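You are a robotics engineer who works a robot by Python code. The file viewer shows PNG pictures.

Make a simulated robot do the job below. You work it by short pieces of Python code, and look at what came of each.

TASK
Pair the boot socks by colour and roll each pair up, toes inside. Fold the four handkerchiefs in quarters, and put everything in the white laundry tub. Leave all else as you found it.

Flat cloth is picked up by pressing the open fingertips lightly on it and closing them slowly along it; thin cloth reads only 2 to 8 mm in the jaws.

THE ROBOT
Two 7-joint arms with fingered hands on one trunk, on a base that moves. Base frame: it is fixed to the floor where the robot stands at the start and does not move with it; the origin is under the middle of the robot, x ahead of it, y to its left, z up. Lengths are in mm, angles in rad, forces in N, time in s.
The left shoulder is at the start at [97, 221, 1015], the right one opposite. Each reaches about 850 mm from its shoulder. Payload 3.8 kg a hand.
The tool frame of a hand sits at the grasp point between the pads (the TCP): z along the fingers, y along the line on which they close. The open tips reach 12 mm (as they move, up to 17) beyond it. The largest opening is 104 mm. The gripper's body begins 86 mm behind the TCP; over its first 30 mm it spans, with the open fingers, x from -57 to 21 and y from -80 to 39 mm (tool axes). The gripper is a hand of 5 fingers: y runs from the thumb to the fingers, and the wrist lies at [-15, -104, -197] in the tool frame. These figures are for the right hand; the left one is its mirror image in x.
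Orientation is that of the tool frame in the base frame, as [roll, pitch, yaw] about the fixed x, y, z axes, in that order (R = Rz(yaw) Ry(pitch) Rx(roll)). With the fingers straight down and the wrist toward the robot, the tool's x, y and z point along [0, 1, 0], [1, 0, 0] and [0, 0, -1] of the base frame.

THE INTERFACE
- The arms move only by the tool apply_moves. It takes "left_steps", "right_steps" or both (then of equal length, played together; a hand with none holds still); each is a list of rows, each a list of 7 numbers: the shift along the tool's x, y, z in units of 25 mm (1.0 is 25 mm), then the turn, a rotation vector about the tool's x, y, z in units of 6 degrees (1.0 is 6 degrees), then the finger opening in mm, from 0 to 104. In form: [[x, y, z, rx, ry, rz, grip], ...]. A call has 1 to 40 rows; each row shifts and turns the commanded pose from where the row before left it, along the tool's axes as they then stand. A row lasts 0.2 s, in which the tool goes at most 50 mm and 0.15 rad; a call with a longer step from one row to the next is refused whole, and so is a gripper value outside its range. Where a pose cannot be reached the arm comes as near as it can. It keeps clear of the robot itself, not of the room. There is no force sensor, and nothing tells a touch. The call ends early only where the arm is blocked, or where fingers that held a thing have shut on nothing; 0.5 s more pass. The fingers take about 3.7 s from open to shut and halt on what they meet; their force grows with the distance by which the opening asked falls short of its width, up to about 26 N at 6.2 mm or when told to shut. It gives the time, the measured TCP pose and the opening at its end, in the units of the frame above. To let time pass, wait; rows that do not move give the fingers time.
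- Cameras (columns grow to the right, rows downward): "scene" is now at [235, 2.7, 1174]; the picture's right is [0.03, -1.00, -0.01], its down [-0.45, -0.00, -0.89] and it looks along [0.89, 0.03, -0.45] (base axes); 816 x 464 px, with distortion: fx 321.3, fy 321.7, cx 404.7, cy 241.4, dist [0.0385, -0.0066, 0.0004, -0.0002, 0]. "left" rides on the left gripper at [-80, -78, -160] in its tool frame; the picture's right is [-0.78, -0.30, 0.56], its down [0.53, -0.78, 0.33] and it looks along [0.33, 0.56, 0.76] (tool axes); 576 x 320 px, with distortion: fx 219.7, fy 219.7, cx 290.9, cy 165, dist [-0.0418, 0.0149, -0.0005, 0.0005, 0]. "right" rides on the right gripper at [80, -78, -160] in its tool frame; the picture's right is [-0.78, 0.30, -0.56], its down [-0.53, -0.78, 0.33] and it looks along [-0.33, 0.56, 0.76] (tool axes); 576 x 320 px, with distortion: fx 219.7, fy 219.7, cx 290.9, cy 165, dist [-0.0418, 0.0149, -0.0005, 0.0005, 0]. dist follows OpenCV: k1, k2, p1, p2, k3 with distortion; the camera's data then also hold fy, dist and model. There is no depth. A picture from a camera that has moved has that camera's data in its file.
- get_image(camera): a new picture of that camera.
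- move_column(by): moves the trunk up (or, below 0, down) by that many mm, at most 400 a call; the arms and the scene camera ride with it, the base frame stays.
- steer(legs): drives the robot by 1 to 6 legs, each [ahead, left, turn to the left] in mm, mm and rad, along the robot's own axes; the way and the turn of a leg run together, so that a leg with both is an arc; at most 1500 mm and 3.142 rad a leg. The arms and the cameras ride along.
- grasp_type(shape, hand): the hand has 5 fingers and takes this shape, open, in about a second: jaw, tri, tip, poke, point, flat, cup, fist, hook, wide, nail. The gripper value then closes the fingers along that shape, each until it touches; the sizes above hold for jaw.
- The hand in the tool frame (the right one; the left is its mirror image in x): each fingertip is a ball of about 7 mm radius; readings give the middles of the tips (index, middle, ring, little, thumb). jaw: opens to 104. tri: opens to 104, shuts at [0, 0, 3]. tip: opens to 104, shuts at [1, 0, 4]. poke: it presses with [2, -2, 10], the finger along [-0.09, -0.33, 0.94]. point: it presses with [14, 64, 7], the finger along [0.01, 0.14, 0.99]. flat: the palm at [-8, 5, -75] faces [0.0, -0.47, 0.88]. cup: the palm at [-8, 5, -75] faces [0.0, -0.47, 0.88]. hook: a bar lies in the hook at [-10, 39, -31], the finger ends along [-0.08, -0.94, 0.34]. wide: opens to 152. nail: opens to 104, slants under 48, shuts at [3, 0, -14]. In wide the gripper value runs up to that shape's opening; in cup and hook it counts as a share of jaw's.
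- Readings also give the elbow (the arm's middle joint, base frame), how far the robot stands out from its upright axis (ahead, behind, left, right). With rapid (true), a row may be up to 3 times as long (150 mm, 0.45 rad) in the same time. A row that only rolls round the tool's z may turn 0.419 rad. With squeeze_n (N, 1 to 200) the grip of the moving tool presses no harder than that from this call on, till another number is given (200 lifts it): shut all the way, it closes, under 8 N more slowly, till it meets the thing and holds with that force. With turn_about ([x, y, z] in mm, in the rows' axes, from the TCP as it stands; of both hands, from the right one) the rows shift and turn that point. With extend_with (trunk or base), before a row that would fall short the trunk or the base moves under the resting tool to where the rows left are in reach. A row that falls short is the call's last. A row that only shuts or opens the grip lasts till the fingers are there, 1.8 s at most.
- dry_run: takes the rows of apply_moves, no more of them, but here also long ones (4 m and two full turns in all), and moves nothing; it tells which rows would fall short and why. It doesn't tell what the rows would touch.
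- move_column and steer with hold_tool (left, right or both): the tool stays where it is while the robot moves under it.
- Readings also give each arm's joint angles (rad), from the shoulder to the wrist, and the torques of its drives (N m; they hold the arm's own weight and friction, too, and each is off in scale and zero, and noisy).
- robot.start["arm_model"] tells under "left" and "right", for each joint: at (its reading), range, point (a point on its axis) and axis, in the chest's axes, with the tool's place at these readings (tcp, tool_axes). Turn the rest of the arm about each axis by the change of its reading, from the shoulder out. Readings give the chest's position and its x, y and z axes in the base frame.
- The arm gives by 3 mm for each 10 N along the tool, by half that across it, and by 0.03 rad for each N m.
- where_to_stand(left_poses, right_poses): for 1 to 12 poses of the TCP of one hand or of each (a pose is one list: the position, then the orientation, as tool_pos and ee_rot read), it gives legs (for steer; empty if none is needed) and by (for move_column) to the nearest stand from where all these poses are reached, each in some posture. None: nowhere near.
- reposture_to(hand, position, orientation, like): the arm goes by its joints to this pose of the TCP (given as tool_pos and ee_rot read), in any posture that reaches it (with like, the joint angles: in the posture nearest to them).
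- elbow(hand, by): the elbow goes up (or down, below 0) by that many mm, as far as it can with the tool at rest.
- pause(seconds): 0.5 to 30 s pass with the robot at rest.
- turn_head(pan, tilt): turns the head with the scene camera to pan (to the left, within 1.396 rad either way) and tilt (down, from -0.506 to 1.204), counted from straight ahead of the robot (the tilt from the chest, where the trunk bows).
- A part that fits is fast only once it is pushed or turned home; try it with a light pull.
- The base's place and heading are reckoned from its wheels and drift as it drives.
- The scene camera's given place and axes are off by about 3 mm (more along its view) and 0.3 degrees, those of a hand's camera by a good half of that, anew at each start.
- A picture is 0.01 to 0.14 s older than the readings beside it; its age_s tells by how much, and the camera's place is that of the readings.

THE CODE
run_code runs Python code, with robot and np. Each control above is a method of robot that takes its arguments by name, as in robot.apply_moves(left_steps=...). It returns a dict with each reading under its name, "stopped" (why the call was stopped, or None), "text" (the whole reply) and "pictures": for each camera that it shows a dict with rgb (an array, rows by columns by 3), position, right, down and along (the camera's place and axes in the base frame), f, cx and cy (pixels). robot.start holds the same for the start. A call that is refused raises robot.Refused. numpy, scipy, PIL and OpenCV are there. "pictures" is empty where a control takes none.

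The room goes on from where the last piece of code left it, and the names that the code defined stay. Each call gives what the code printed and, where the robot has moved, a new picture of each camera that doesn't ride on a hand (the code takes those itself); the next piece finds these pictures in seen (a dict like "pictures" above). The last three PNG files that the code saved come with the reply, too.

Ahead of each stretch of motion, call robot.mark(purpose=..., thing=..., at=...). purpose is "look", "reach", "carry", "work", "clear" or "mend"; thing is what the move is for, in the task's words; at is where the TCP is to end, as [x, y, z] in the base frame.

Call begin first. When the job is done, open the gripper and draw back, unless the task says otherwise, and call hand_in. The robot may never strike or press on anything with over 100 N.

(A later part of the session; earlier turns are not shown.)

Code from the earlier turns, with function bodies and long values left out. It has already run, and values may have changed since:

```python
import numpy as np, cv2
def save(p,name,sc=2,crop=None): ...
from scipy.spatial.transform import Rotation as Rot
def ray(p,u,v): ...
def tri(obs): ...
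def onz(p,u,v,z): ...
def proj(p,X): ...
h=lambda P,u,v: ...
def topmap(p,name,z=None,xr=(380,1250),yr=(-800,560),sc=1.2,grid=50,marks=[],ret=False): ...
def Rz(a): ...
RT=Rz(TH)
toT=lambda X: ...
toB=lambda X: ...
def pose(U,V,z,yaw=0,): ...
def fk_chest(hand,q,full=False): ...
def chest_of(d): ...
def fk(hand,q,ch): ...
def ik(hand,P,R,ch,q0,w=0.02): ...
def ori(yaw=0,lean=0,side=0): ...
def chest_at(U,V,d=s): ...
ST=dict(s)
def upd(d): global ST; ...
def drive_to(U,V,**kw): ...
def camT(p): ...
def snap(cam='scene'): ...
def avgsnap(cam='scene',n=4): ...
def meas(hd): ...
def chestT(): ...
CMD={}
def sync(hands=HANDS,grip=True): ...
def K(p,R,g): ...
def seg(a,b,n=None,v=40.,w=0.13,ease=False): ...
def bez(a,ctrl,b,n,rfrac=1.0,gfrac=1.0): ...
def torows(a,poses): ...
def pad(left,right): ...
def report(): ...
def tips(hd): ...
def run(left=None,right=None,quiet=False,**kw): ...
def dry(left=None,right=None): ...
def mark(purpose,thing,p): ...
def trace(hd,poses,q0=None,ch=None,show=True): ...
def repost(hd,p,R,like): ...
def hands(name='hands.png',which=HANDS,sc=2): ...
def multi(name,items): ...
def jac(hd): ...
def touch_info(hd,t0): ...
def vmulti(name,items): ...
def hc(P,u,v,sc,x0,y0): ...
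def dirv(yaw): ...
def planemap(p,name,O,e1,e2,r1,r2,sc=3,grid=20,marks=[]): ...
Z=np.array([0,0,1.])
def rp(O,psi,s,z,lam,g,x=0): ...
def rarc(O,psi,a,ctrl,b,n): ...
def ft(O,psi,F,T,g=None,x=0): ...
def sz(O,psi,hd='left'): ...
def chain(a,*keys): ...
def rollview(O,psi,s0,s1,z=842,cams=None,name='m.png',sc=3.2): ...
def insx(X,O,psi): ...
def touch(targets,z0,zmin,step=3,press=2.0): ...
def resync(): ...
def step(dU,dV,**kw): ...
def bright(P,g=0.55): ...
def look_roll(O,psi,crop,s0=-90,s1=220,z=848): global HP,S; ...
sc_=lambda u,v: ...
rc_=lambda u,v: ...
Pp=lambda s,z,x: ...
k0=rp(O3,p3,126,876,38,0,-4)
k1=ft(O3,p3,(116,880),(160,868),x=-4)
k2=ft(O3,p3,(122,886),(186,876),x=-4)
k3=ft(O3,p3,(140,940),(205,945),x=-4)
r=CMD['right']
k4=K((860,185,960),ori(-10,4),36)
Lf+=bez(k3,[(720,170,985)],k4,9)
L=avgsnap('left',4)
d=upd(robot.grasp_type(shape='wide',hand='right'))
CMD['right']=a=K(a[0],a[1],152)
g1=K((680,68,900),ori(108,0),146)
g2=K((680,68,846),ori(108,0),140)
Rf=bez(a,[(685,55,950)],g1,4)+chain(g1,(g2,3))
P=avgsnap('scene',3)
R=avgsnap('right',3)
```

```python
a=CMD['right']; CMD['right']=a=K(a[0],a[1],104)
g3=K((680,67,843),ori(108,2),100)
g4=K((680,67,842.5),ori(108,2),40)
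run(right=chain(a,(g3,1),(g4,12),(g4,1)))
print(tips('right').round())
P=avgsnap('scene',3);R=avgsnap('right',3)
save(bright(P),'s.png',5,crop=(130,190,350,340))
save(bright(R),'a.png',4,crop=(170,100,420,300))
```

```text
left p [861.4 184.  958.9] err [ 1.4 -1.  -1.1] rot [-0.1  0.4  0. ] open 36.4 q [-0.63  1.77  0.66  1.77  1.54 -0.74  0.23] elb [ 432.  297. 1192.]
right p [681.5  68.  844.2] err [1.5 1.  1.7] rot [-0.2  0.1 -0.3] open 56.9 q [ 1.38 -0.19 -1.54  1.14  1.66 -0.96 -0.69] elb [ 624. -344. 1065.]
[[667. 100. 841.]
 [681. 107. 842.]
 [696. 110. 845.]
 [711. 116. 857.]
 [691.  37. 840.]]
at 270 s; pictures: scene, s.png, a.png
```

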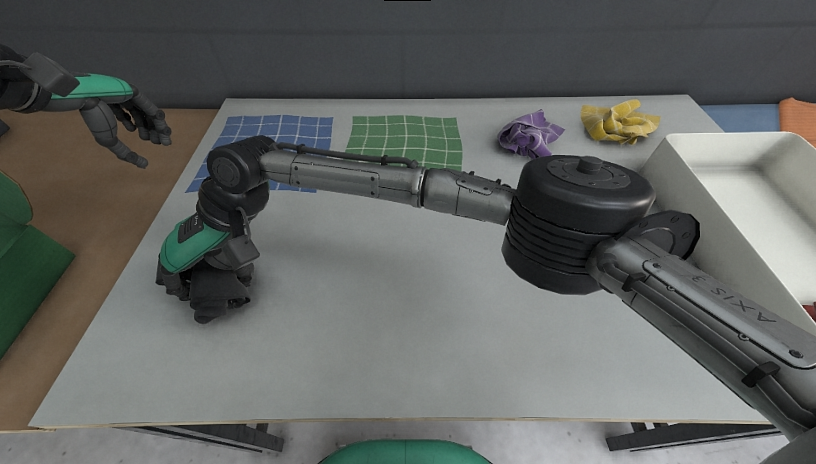

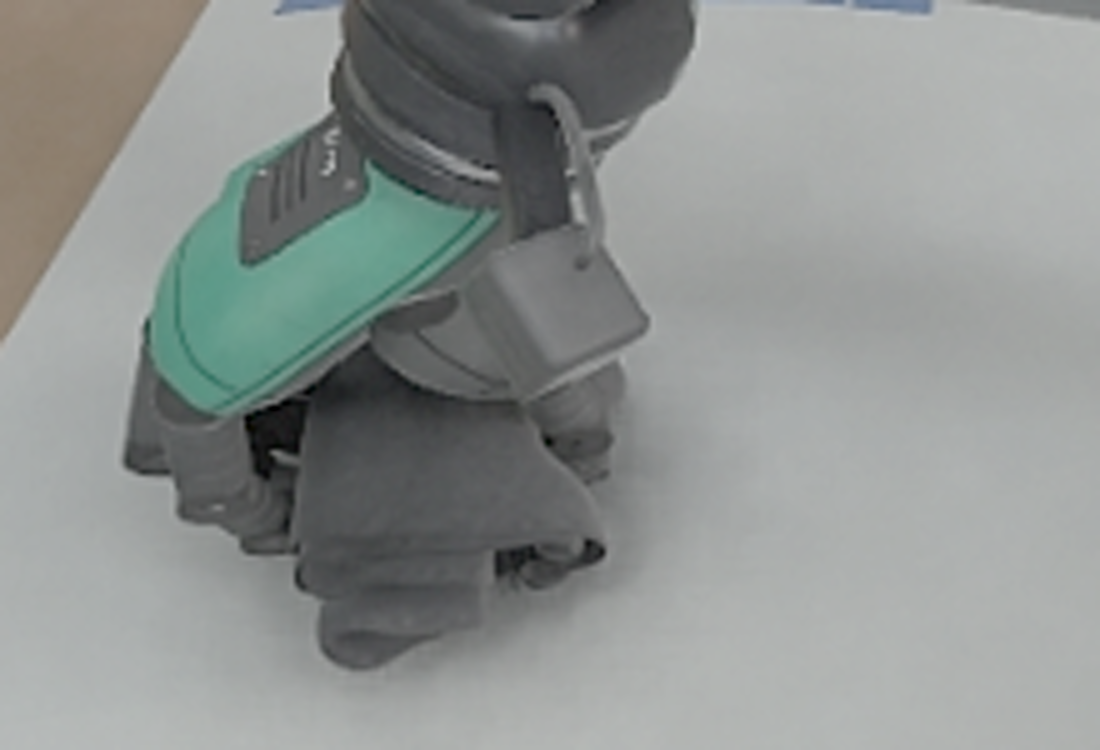

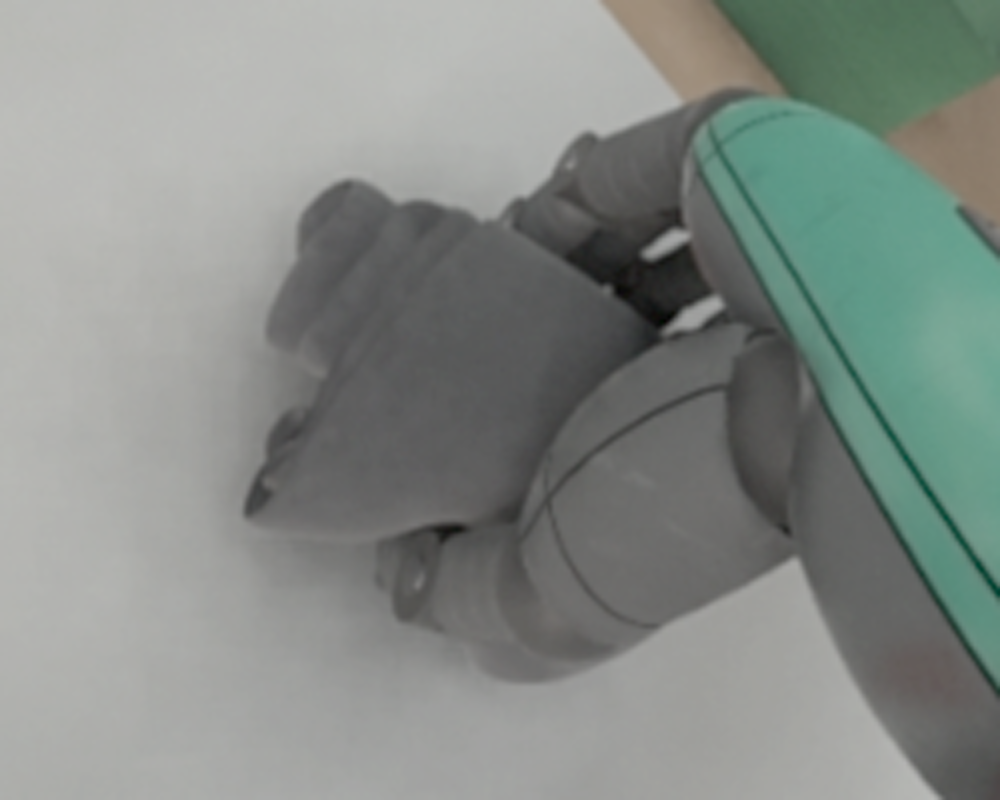

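```python
a=CMD['right']
u0=K((680,67,843),ori(108,2),30)
u1=K((682,55,900),ori(106,2),30)
u2=K((750,-790,985),ori(0,0),30)
Rf=chain(a,(u0,2),(u1,3))+bez(u1,[(690,0,1000),(740,-600,1010)],u2,21)
t=trace('right',Rf[4::4])
mark('carry','grey boot socks',(712,-790,850))
run(right=Rf[:9])
P=avgsnap('scene',3);R=avgsnap('right',3);L=avgsnap('left',3)
save(bright(P),'s.png',4,crop=(160,100,460,330))
save(bright(R),'a.png',4,crop=(170,100,420,300))
```

```text
[682.  55. 900.] e 0 0 q [ 1.47 -0.12 -1.49  1.28  1.66 -1.01 -0.56] margin 0.28 elbow [ 637. -365. 1090.]
[696. -93. 963.] e 0 0 q [ 1.56  0.43 -1.42  1.89  1.52 -1.03 -0.07] margin 0.62 elbow [ 633. -523. 1118.]
[ 710. -256.  985.] e 0 0 q [ 1.57  0.99 -1.34  2.22  1.53 -1.04  0.08] margin 0.29 elbow [ 540. -656. 1135.]
[ 724. -420.  994.] e 0 0 q [ 1.57  1.49 -1.31  2.28  1.66 -1.01 -0.02] margin 0.24 elbow [ 407. -716. 1154.]
[ 736. -585.  996.] e 0 0 q [ 1.58  1.77 -1.34  2.09  1.74 -1.   -0.14] margin 0.43 elbow [ 328. -719. 1164.]
[ 748. -749.  989.] e 0 0 q [ 1.56  1.79 -1.36  1.72  1.73 -1.   -0.2 ] margin 0.77 elbow [ 321. -718. 1165.]
left p [861.2 183.5 959.2] err [ 1.2 -1.5 -0.8] rot [-0.1  0.4  0. ] open 36.4 q [-0.64  1.77  0.66  1.77  1.54 -0.73  0.23] elb [ 432.  297. 1193.]
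right p [696.4 -92.8 965.2] err [0.1 0.2 2.2] rot [ 0.2 -0.2 -0.2] open 25.9 q [ 1.59  0.43 -1.44  1.89  1.53 -1.   -0.06] elb [ 632. -525. 1127.]
at 272 s; pictures: scene, s.png, a.png
```

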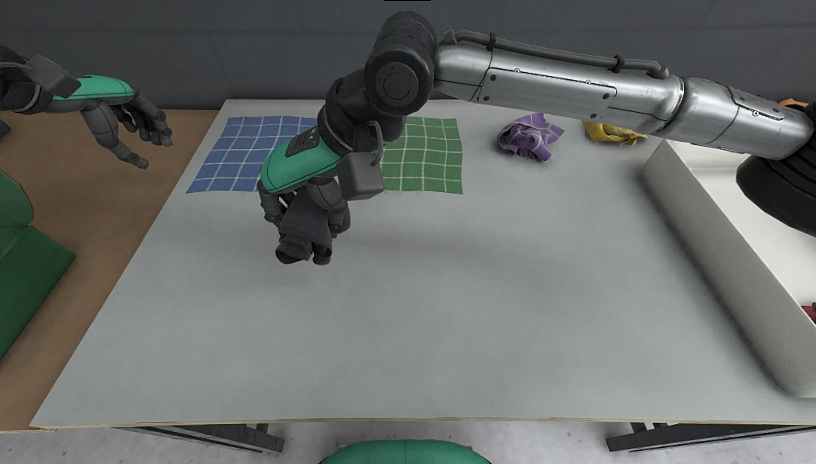

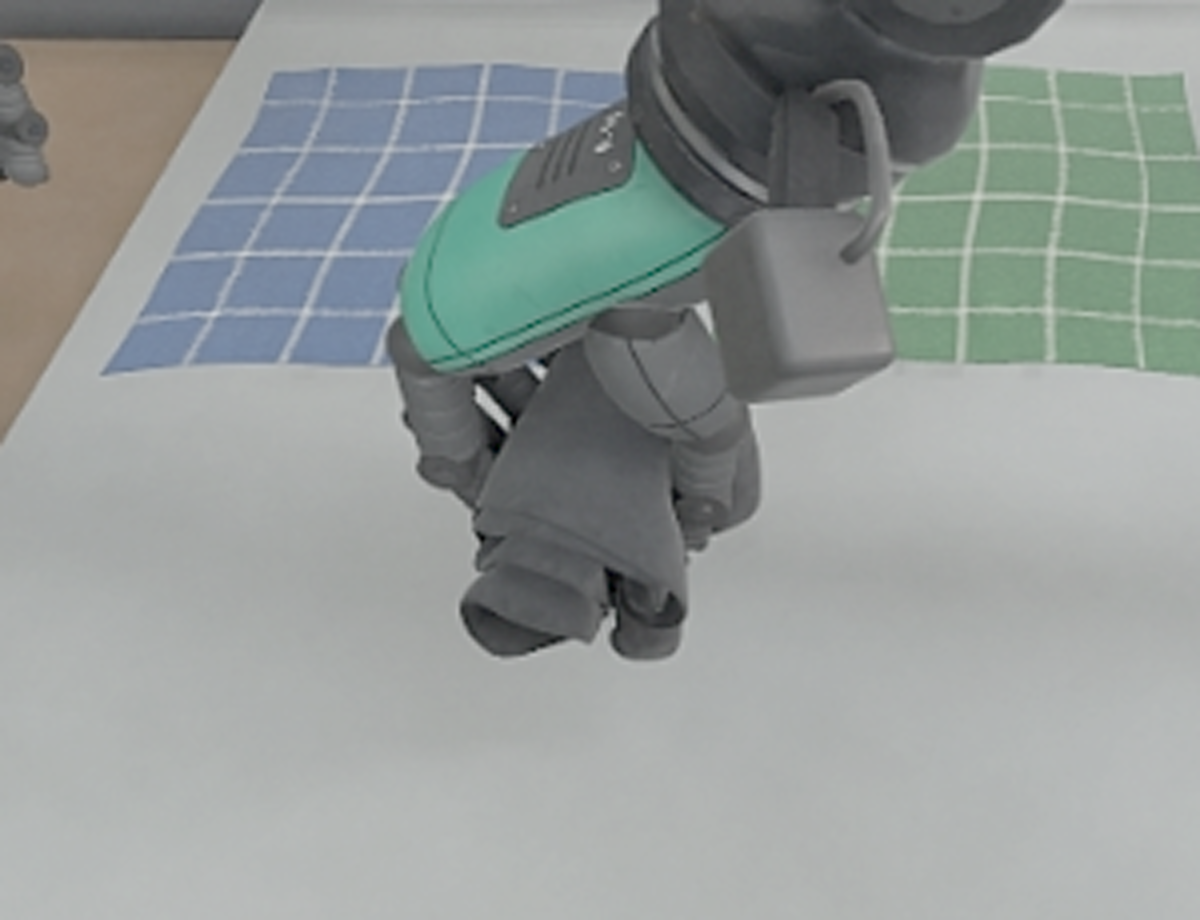

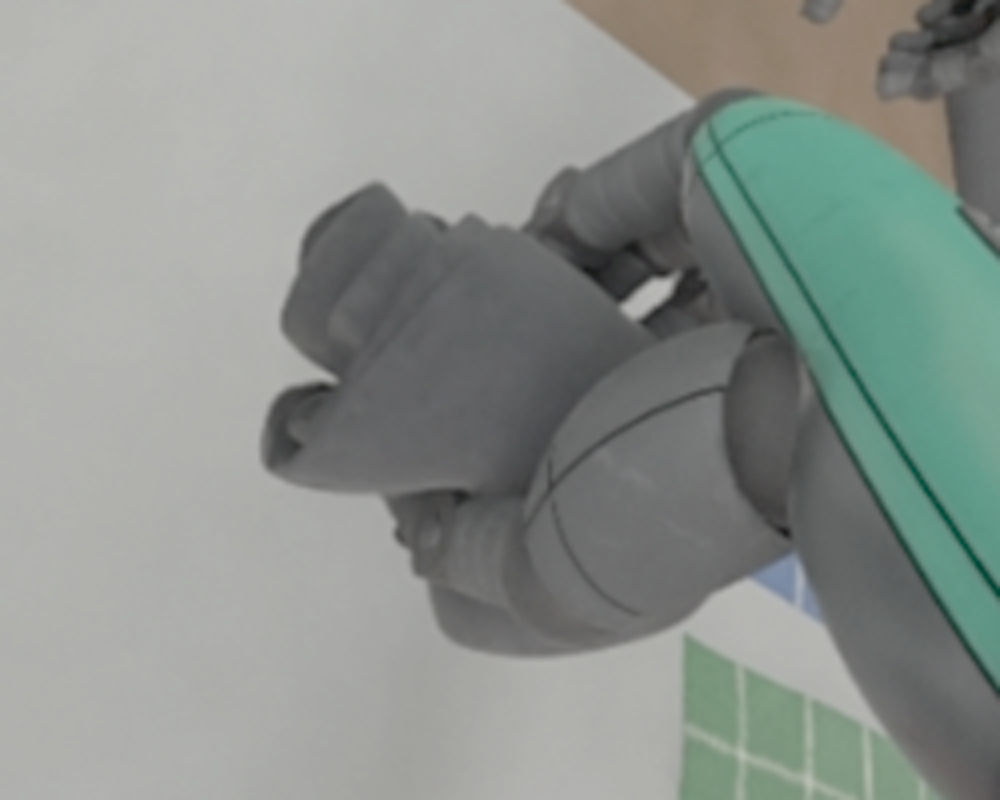

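```python
run(right=Rf[9:])
P=avgsnap('scene',3);R=avgsnap('right',3)
save(bright(R,0.8),'a.png',2)
topmap(bright(R,0.8),'b.png',z=845,xr=(520,980),yr=(-920,-650),sc=2,grid=20)
```

```text
left p [861.  184.  959.1] err [ 1.  -1.  -0.9] rot [-0.1  0.4  0. ] open 36.4 q [-0.64  1.77  0.66  1.77  1.54 -0.73  0.23] elb [ 432.  297. 1195.]
right p [ 747.2 -789.1  986.5] err [-2.8  0.9  1.5] rot [-0.1  0.2 -0.2] open 25.6 q [ 1.6   1.77 -1.4   1.61  1.71 -1.   -0.2 ] elb [ 326. -718. 1164.]
at 276 s; pictures: scene, a.png, b.png
```

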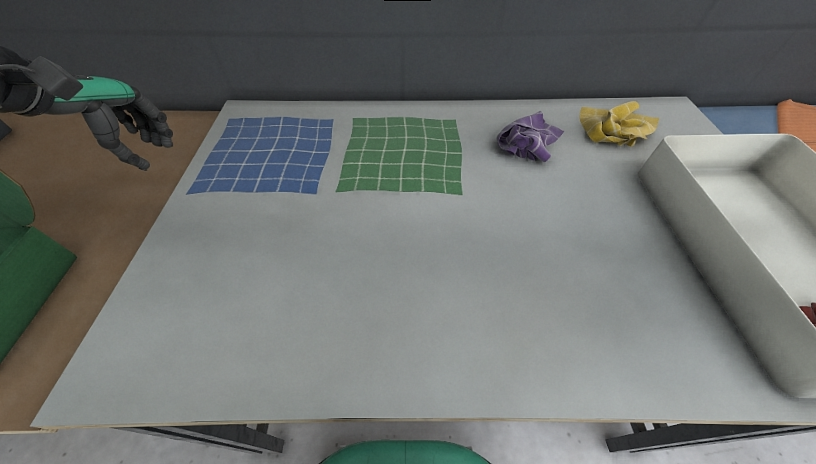

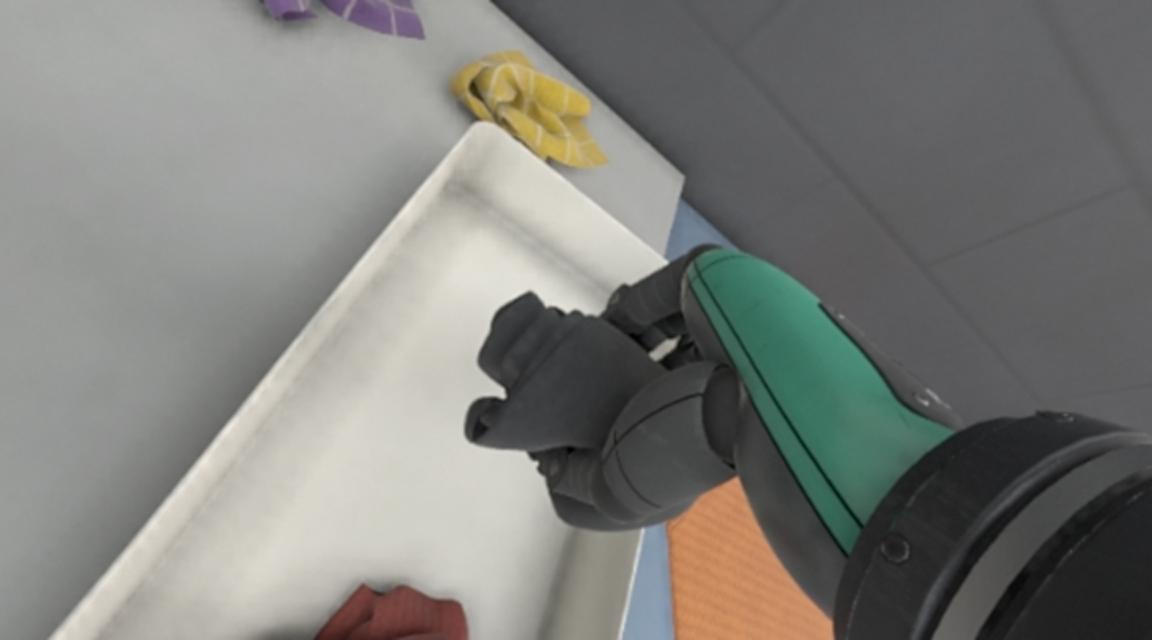

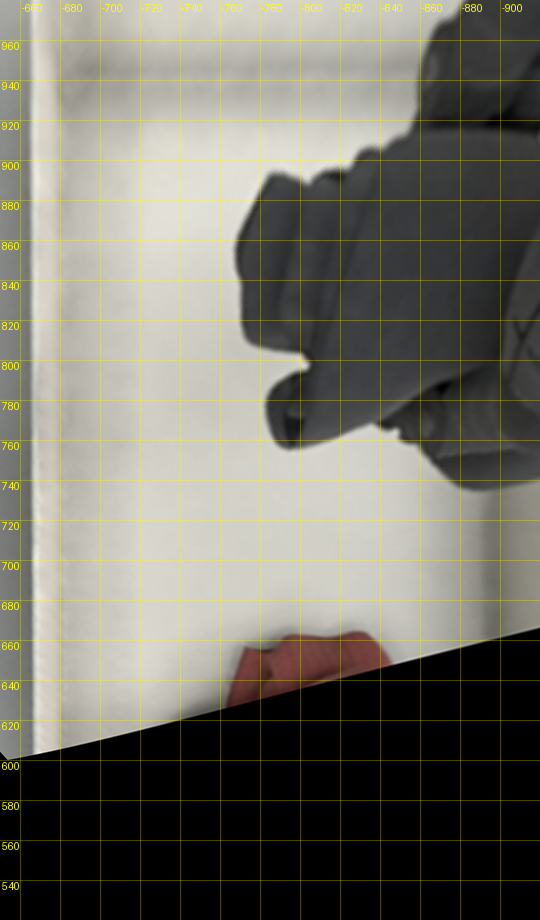

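```python
a=CMD['right']
p1=K((742,-795,890),ori(0,0),30)
p2=K((720,-795,857),ori(0,0),30)
p3=K((692,-795,850),ori(0,0),30)
p4=K((697,-795,850),ori(0,0),78)
p5=K((702,-795,900),ori(0,0),84)
p6=K((715,-770,985),ori(0,0),84)
run(right=chain(a,(p1,3),(p2,2),(p3,2)),quiet=True)
mark('clear','grey boot socks',p6[0])
run(right=chain(p3,(p4,9),(p5,3),(p6,2)))
R=avgsnap('right',3)
save(bright(R,0.7),'a.png',2)
topmap(bright(R,0.7),'b.png',z=860,xr=(520,820),yr=(-920,-650),sc=3,grid=20)
```

```text
left p [860.9 184.  958.7] err [ 0.9 -1.  -1.3] rot [-0.1  0.4  0. ] open 36.4 q [-0.63  1.77  0.66  1.77  1.54 -0.73  0.23] elb [ 431.  297. 1192.]
right p [ 713.2 -769.8  987.3] err [-1.8  0.2  2.3] rot [-0.2 -0.3 -0.7] open 84.6 q [ 1.54  1.92 -1.37  1.78  1.72 -0.96 -0.14] elb [ 286. -711. 1171.]
at 283 s; pictures: scene, a.png, b.png
```

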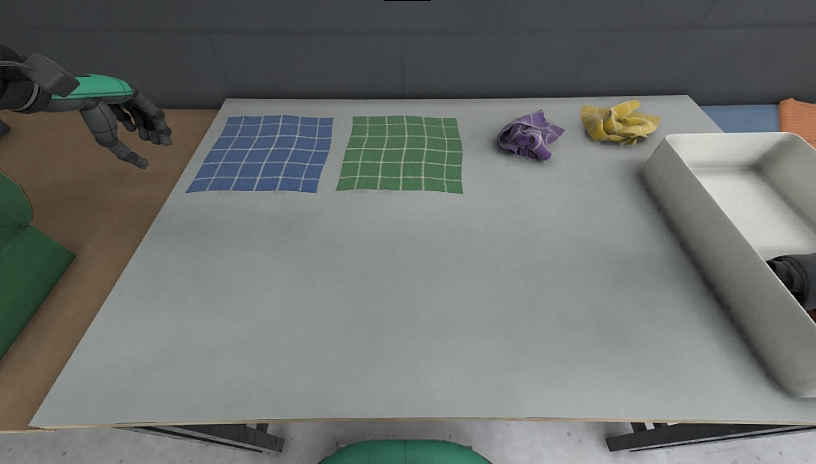

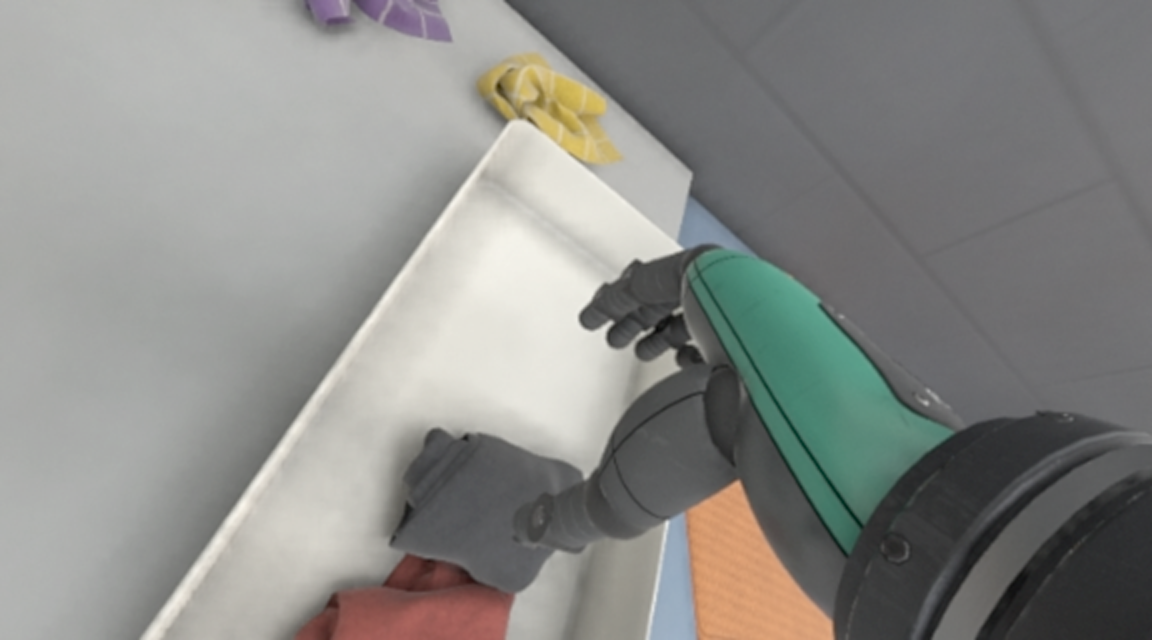

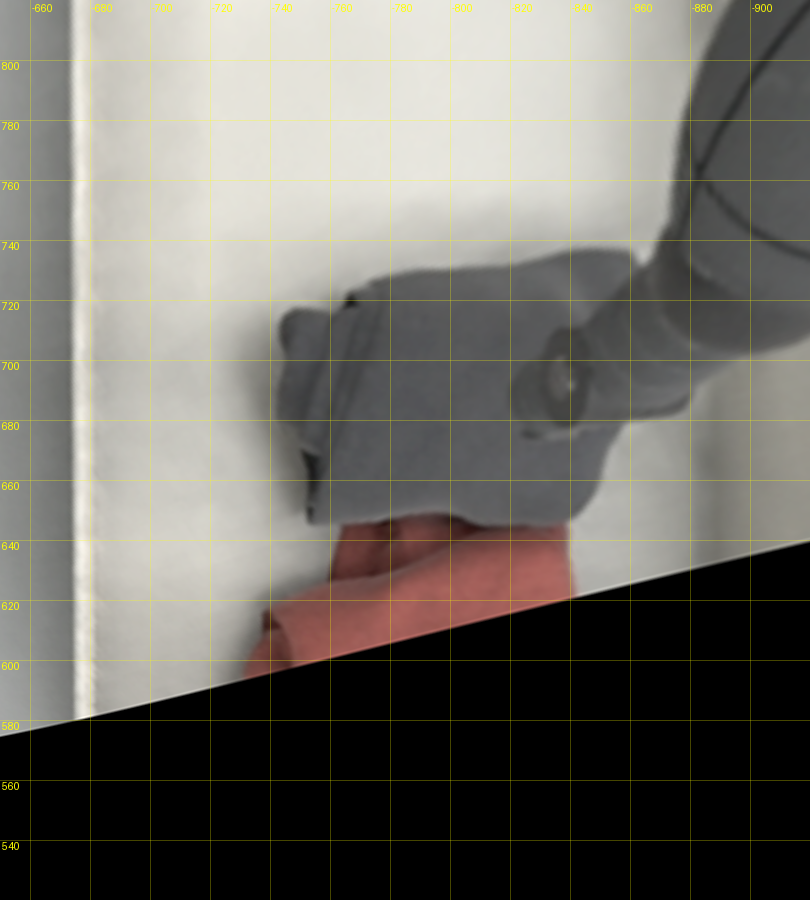

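```python
print({k:v for k,v in ST.items() if 'stand' in k or 'chest' in k or 'base' in k or 'column' in k or 'trunk' in k})
P=avgsnap('scene',5);L=avgsnap('left',5)
topmap(P,'a.png',z=828,xr=(860,1220),yr=(-360,250),sc=2.2,grid=20)
topmap(L,'b.png',z=828,xr=(860,1220),yr=(-360,250),sc=2.2,grid=20)
```

```text
{'trunk travel left (down, up)': [-231.0, 225.0], 'stands out': [610.0, 360.0, 570.0, 620.0], 'chest position': [354.6, -135.6, 1159.1], 'chest axes': [[0.9711, 0.1977, -0.1333], [-0.1995, 0.9799, 0.0], [0.1307, 0.0266, 0.9911]]}
at 283 s; pictures: a.png, b.png
```

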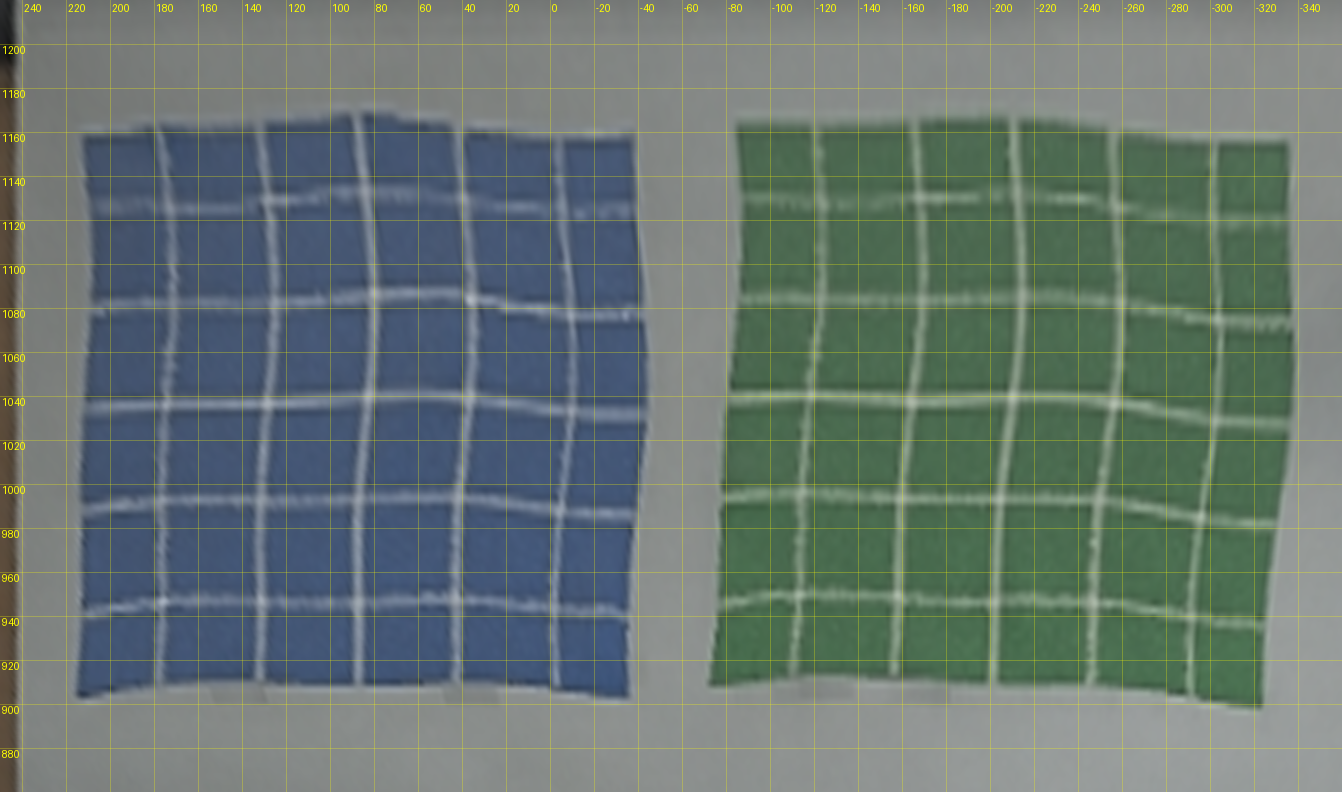

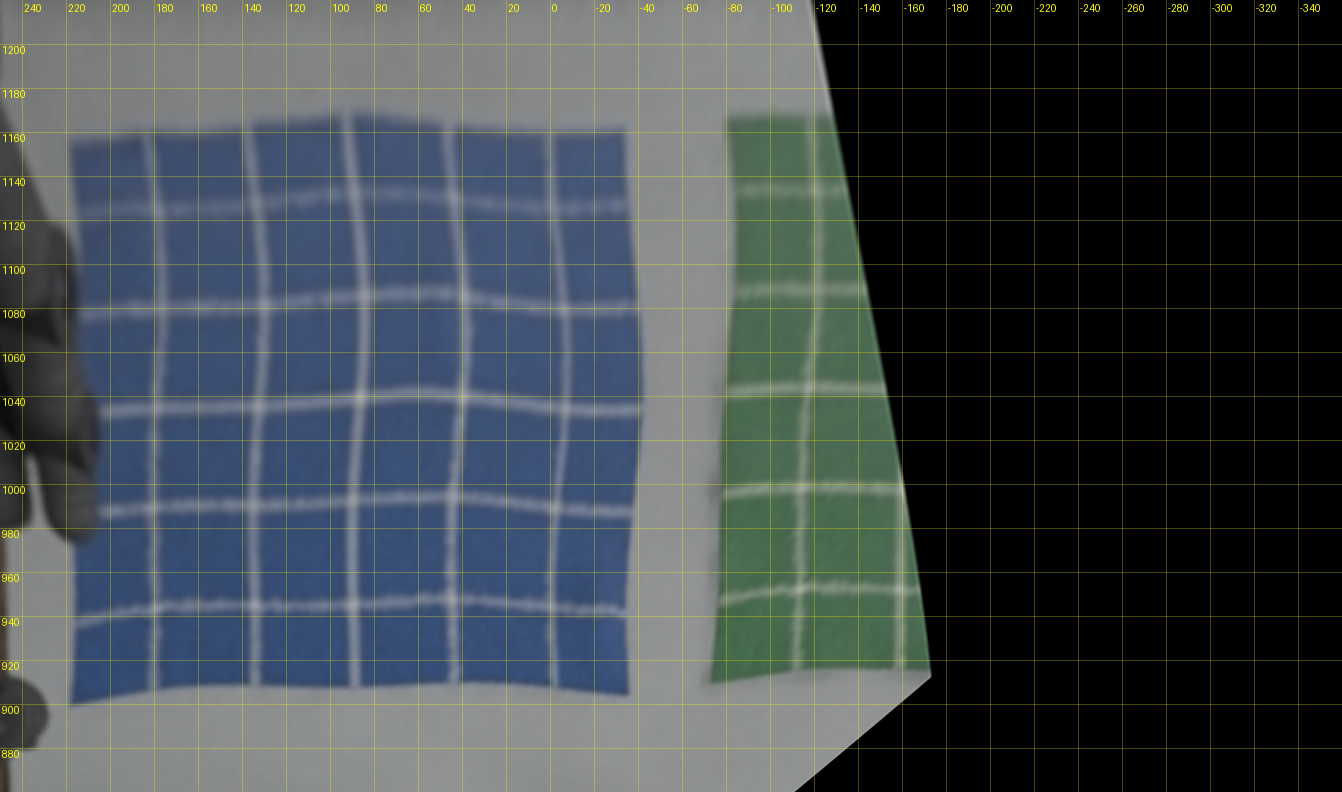

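```python
def poseB(p,R): return [float(v) for v in toB(p)]+[float(v) for v in Rot.from_matrix(RT@R).as_euler('xyz')]
for U in (1040,1070,1100,1120):
    d=robot.where_to_stand(left_poses=[poseB((U,-20,840),ori(0,3))],right_poses=[poseB((U,-400,840),ori(0,3))])
    print(U,d['text'][:300].replace('\n',' | '))
print(ST['robot x, y, heading'])
```

```text
1040 legs: [] | by: -200.0
1070 legs: [[75.0, 0.0, 0.0]] | by: -100.0
1100 legs: [[75.0, 0.0, 0.0]] | by: -100.0
1120 legs: [[75.0, 0.0, 0.0]] | by: -100.0
[348.0, -138.5, 0.201]
at 283 s; pictures: scene
```

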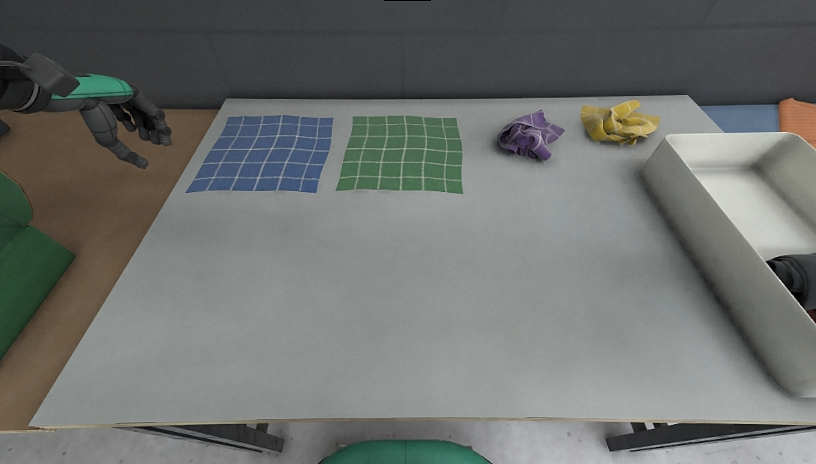

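```python
Rn=snap('right'); pm,Rm=meas('right')
def camat(p,R):
    c=dict(Rn); 
    c['position']=p+R@(Rm.T@(np.array(Rn['position'])-pm))
    for k in('right','down','along'): c[k]=R@(Rm.T@np.array(Rn[k]))
    return c
c1=camat(np.array([654.7,-419.5,941.1]),ori(62,4)); c2=camat(np.array([608.4,-589.2,985.6]),ori(62,4))
print(tri([(c1,190/2,70/2),(c2,277/2,35/2)]))
print(tri([(c1,122/2,310/2),(c2,250/2,165/2)]))
print(tri([(c1,203/2,255/2),(c2,263/2,182/2)]))
print(tri([(c1,165/2,420/2),(c2,240/2,310/2)]))
```

```text
(array([450.94391897, -21.64198012, 670.39560861]), [6.1, 6.1])
(array([ 465.1376933 , -311.60346092,  751.28236803]), [1.9, 1.9])
(array([ 459.0818936 , -101.96552209,  465.21654353]), [1.2, 1.2])
(array([ 455.64158854, -304.75791597,  428.65847057]), [1.0, 1.0])
at 283 s; pictures: none, as the robot has not moved
```

```python
def cpose(C,yaw,sgn,z,g=30,lean=3,de=10,ds=15,base=0):
    """pinch pose at corner C; base: direction (deg) into the cloth, square to the held edge; sgn=+1 right hand (cloth lies to its left)"""
    T=np.r_[C[:2],0]+de*dirv(base)+sgn*ds*dirv(base+90)
    return K(T+(g/2+7.5)*dirv(base+yaw)+z*Z,ori(base+yaw,lean),g)
CL,CR=np.array([901,217.]),np.array([903,-36.])
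mark('reach','blue handkerchief',cpose(CR,12,1,836)[0])
upd(robot.grasp_type(shape='jaw',hand='right')); a=CMD['right']; CMD['right']=K(a[0],a[1],104)
step(35,0)
l=CMD['left'];r=CMD['right']
hl=cpose(CL,-12,-1,862);hr=cpose(CR,12,1,858)
Rf=bez(r,[(800,-520,1010),(925,-60,960)],hr,19,gfrac=0.8)
Lf=[l]*13+bez(l,[hl[0]+Z*50],hl,6)
t=trace('right',Rf[2::4]);t=trace('left',Lf[-1:])
```

```text
stand [ 345.6 -207.7    0. ]
[ 777. -646.  991.] e 0 0 q [ 1.54  1.82 -1.33  2.07  1.5  -0.99  0.25] margin 0.44 elbow [ 348. -717. 1168.]
[ 816. -481.  986.] e 0 0 q [ 1.56  1.44 -1.33  2.23  1.17 -1.16  0.77] margin 0.28 elbow [ 457. -714. 1151.]
[ 857. -318.  969.] e 0 0 q [ 1.58  0.89 -1.41  2.08  0.94 -1.33  1.1 ] margin 0.43 elbow [ 597. -637. 1133.]
[ 899. -157.  937.] e 0 0 q [ 1.57  0.34 -1.49  1.66  0.82 -1.34  1.2 ] margin 0.67 elbow [ 675. -499. 1118.]
[935. -16. 858.] e 0 0 q [ 1.47 -0.21 -1.57  0.93  0.74 -1.1   1.12] margin 0.19 elbow [ 665. -340. 1088.]
[933. 197. 862.] e 0 0 q [-1.01  1.97  0.72  1.51  1.75 -0.43  0.04] margin 0.14 elbow [ 526.  276. 1188.]
at 286 s; pictures: scene
```

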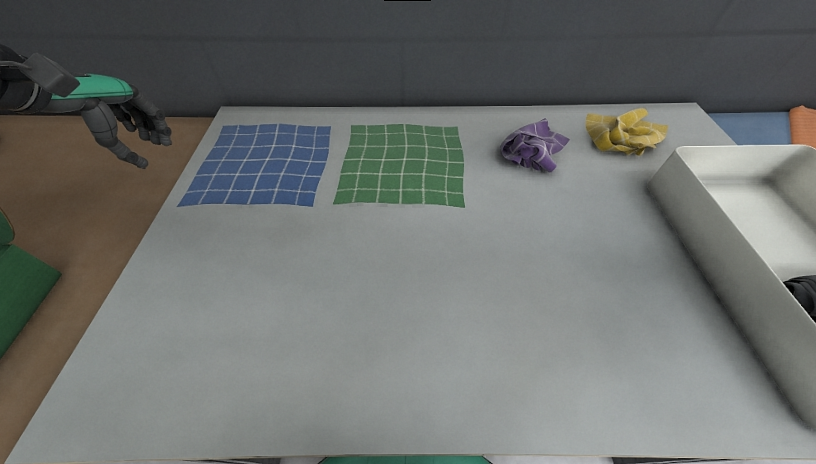

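```python
d=dry(Lf,Rf)
run(Lf,Rf)
P=avgsnap('scene',3);L=avgsnap('left',4);R=avgsnap('right',4)
tl=tips('left');tr=tips('right');print(tl.round(),tr.round())
topmap(L,'a.png',z=830,xr=(870,1010),yr=(120,260),sc=5,grid=20,marks=tl)
topmap(R,'b.png',z=826,xr=(870,1010),yr=(-80,60),sc=5,grid=20,marks=tr)
hands('c.png')
```

```text
every row is in reach
left fingertips at the last pose, as now bent (base frame): [[898.0, 378.0, 858.0], [898.0, 395.0, 858.0], [899.0, 411.0, 862.0], [900.0, 427.0, 874.0], [847.0, 384.0, 856.0]]
right fingertips at the last pose, as now bent (base frame): [[977.0, 206.0, 859.0], [985.0, 189.0, 858.0], [992.0, 174.0, 863.0], [995.0, 159.0, 881.0], [872.0, 153.0, 855.0]]
left p [933.7 196.  861.2] err [ 0.7 -1.3 -0.8] rot [-0.   0.4 -0.1] open 30.2 q [-0.94  2.01  0.6   1.51  1.83 -0.4   0.01] elb [ 532.  271. 1199.]
right p [942.  -18.5 859.7] err [ 7.  -2.2  1.7] rot [-0.4 -0.2 -0.7] open 30.2 q [ 1.44 -0.23 -1.51  0.89  0.68 -1.12  1.08] elb [ 663. -335. 1082.]
[[955. 185. 858.]
 [958. 202. 857.]
 [961. 217. 862.]
 [966. 234. 875.]
 [911. 201. 857.]] [[962.  -8. 857.]
 [966. -24. 857.]
 [969. -41. 861.]
 [974. -55. 873.]
 [920. -22. 856.]]
at 292 s; pictures: scene, a.png, b.png, c.png
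```

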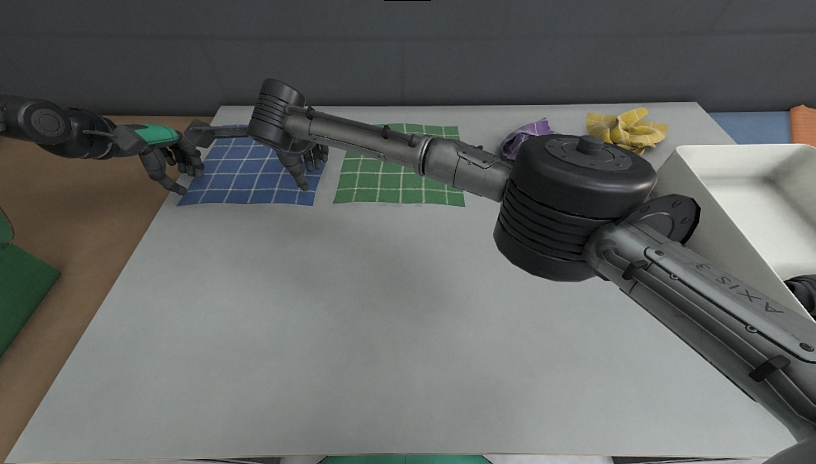

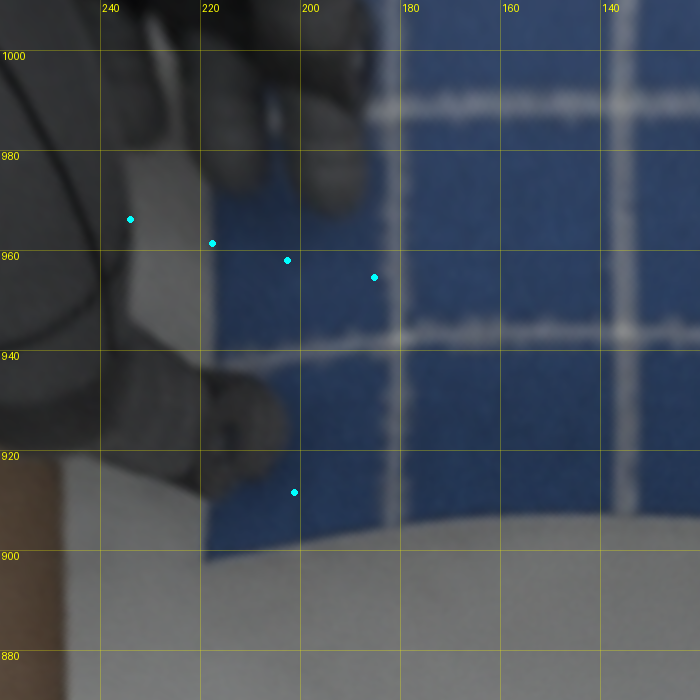

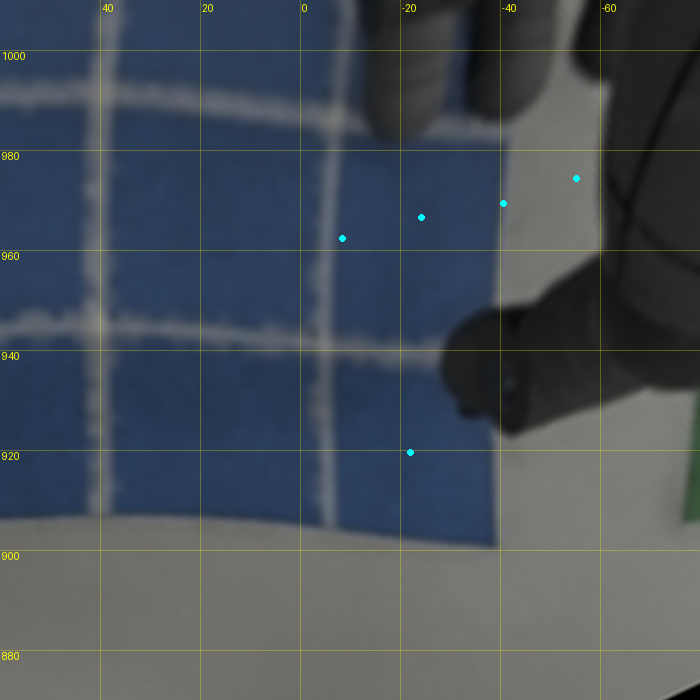

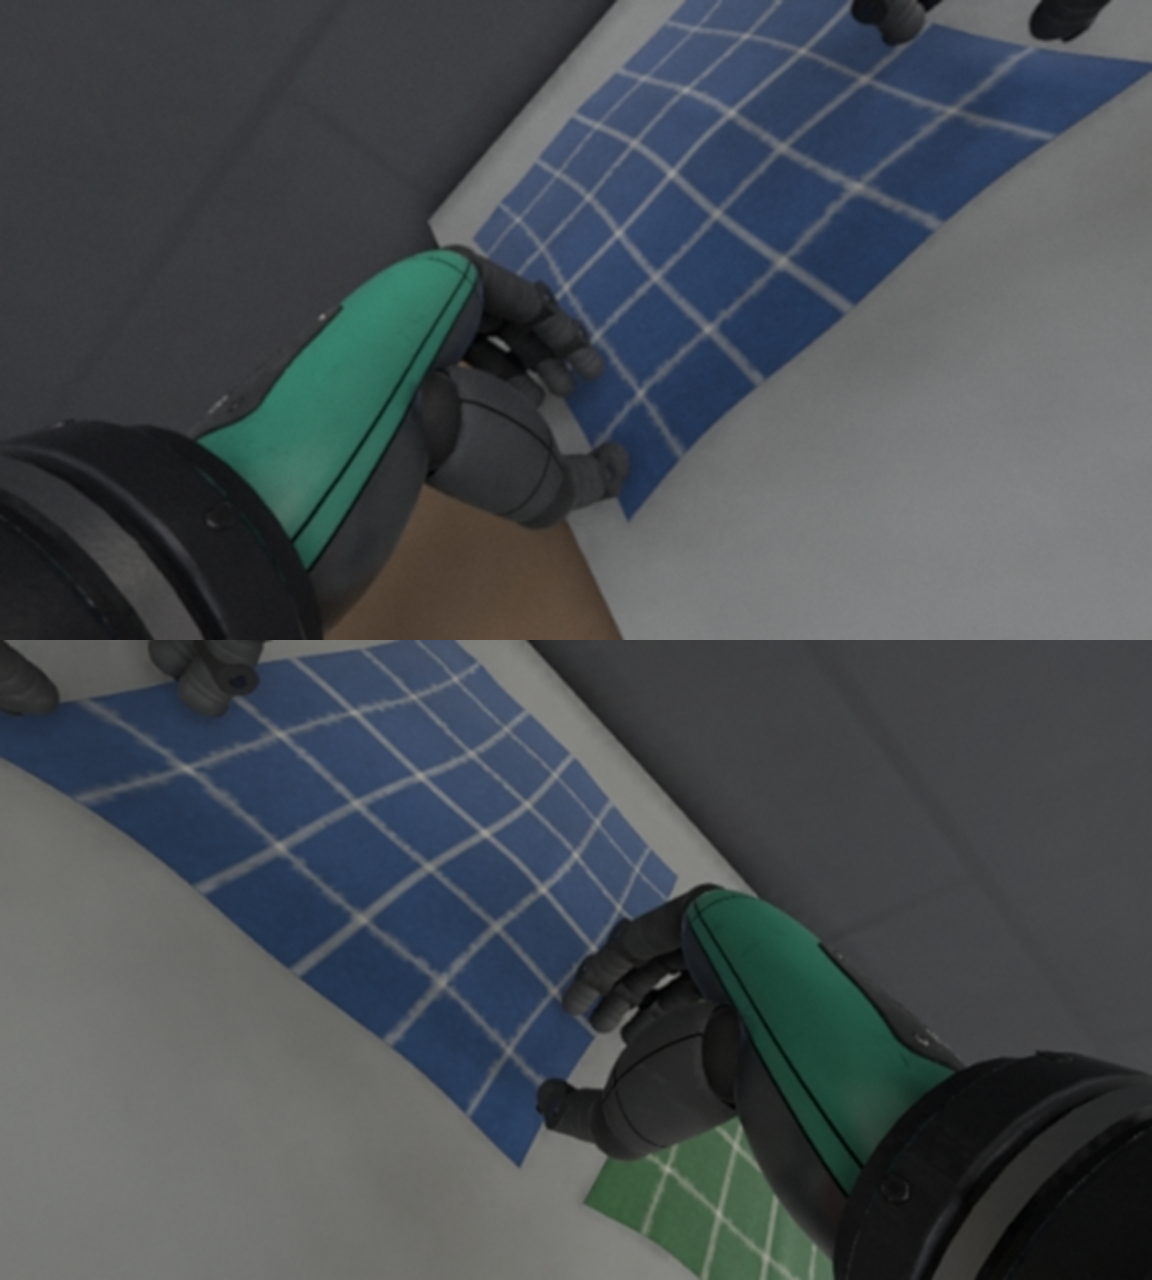

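```python
def sync(hd,dz=0):
    p,R=meas(hd); CMD[hd]=(p+Z*dz,R,CMD[hd][2])
sync('right',-1.0)
CL,CR=np.array([899,219.]),np.array([901,-39.])
pl=cpose(CL,-12,-1,839);pr=cpose(CR,12,1,834)
l=CMD['left'];r=CMD['right']
up=lambda k,dz:K(k[0]+Z*dz,k[1],k[2])
run(chain(l,(up(pl,8),1),(pl,2)),chain(r,(up(pr,8),1),(pr,2)))
print(tips('left').round(1),tips('right').round(1))
```

```text
left p [931.3 197.2 843.5] err [ 0.3 -2.1  4.5] rot [ 0.1  0.4 -0.1] open 31.0 q [-0.98  2.05  0.57  1.48  1.89 -0.33 -0.03] elb [ 541.  266. 1198.]
right p [932.  -18.2 839.9] err [-1.   1.1  5.9] rot [ 0.5 -0.1  0.1] open 31.3 q [ 1.41 -0.2  -1.56  0.92  0.68 -1.07  1.12] elb [ 661. -340. 1075.]
[[952.1 186.4 840.6]
 [955.5 203.7 839.8]
 [958.9 218.7 844.8]
 [963.7 235.1 857. ]
 [909.  202.3 839.4]] [[952.1  -7.9 837.5]
 [956.4 -23.6 836.8]
 [959.7 -40.1 840.6]
 [964.7 -54.7 852.8]
 [910.3 -23.  836.6]]
at 293 s; pictures: scene
```

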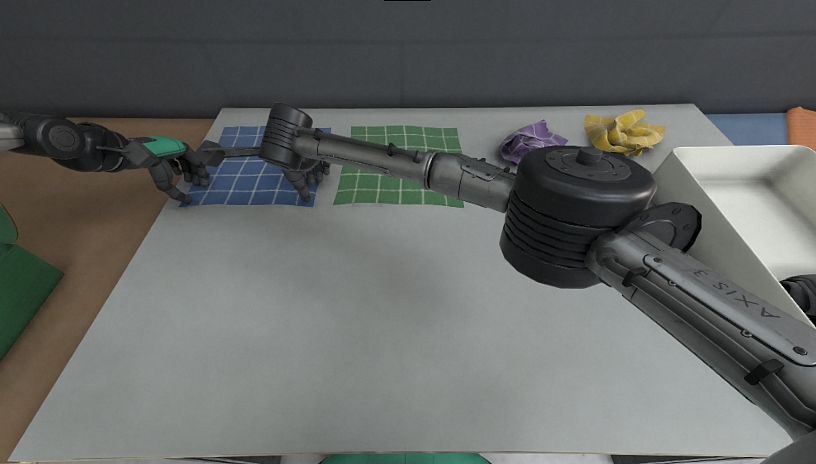

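```python
l=CMD['left'];r=CMD['right']
l1=K(l[0]+[0,0,1.5],l[1],28); r1=K(r[0]+[0,0,2.5],r[1],28)
l2=K(l1[0]+[0,-3,0],l[1],0); r2=K(r1[0]+[0,3,0],r[1],0)
run(chain(l,(l1,1),(l2,7),(l2,2)),chain(r,(r1,1),(r2,7),(r2,2)),squeeze_n=8)
hands('a.png')
mark('work','blue handkerchief',r2[0]+[-30,0,45])
l3=K(l2[0]+[-6,0,14],l[1],0); r3=K(r2[0]+[-6,0,16],r[1],0)
l4=K(l2[0]+[-35,-2,50],ori(-12,8),0); r4=K(r2[0]+[-35,0,54],ori(12,8),0)
run(chain(l2,(l3,1),(l4,2)),chain(r2,(r3,1),(r4,2)))
hands('c.png')
```

```text
left p [931.7 195.8 841.6] err [ 0.7 -0.5  1.1] rot [-0.1  0.2 -0.1] open 8.3 q [-0.97  2.05  0.56  1.49  1.88 -0.32 -0.01] elb [ 541.  266. 1199.]
right p [933.3 -16.  837.7] err [0.3 0.4 1.2] rot [ 0.3 -0.2  0. ] open 5.8 q [ 1.41 -0.22 -1.56  0.91  0.67 -1.07  1.12] elb [ 660. -339. 1074.]
STOPPED stopped in row 3 (right hand): the held thing left the tool; the commanded pose is now the measured one
time: 298.7
left_tool_pos: [838.5, 374.3, 888.4]
left_ee_rot: [3.009, 0.002, 1.567]
left_opening: 6.5
left_shape: jaw
left_fingertips: [[-5.0, 9.2, 2.9], [10.8, 7.6, 2.7], [27.1, 5.9, 0.5], [41.9, 7.6, -12.4], [-0.1, -2.9, 1.0]]
left_joint angles: [-0.607, 1.829, 0.367, 1.744, 1.557, -0.384, 0.194]
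left_joint torques: [10.51, 9.75, 8.38, -2.05, 0.06, 0.7, -0.09]
left_elbow: [404.0, 386.1, 1199.0]
right_tool_pos: [883.5, 169.0, 890.2]
right_ee_rot: [3.002, -0.004, 1.988]
right_opening: 0.0
right_shape: jaw
right_fingertips: [[6.0, 5.5, 3.7], [-11.4, 3.6, 3.7], [-28.4, 3.8, -0.3], [-41.9, 5.5, -11.7], [-1.6, -4.4, 3.3]]
right_joint angles: [1.461, -0.093, -1.539, 1.264, 0.581, -1.25, 1.274]
right_joint torques: [15.73, -3.05, 8.18, 1.57, -0.72, 0.32, -0.04]
right_elbow: [736.1, -226.2, 1085.9]
left joints allow a turn about the tool's z of: [0.0, 0.0]
right joints allow a turn about the tool's z of: [0.698, -1.745]
trunk travel left (down, up): [-232.0, 224.0]
robot x, y, heading: [380.9, -132.0, 0.199]
stands out: [600.0, 340.0, 570.0, 340.0]
chest position: [390.6, -128.3, 1159.7]
chest axes: [[0.9711, 0.198, -0.1334], [-0.1998, 0.9798, -0.0001], [0.1307, 0.0268, 0.9911]]
head pan, tilt: [0.0, 0.798]
stopped in row 3 (right hand): the held thing left the tool; the commanded pose is now the measured one
left p [897.7 193.4 888.4] err [ 1.6 -0.9 -2.1] rot [-0.   0.4 -0.1] open 6.5 q [-0.61  1.83  0.37  1.74  1.56 -0.38  0.19] elb [ 475.  295. 1199.]
right p [899.4 -16.8 890.2] err [ 1.4 -0.5 -0.3] rot [0.2 0.  0. ] open 0.0 q [ 1.46 -0.09 -1.54  1.26  0.58 -1.25  1.27] elb [ 674. -373. 1086.]
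at 299 s; pictures: scene, a.png, c.png
```

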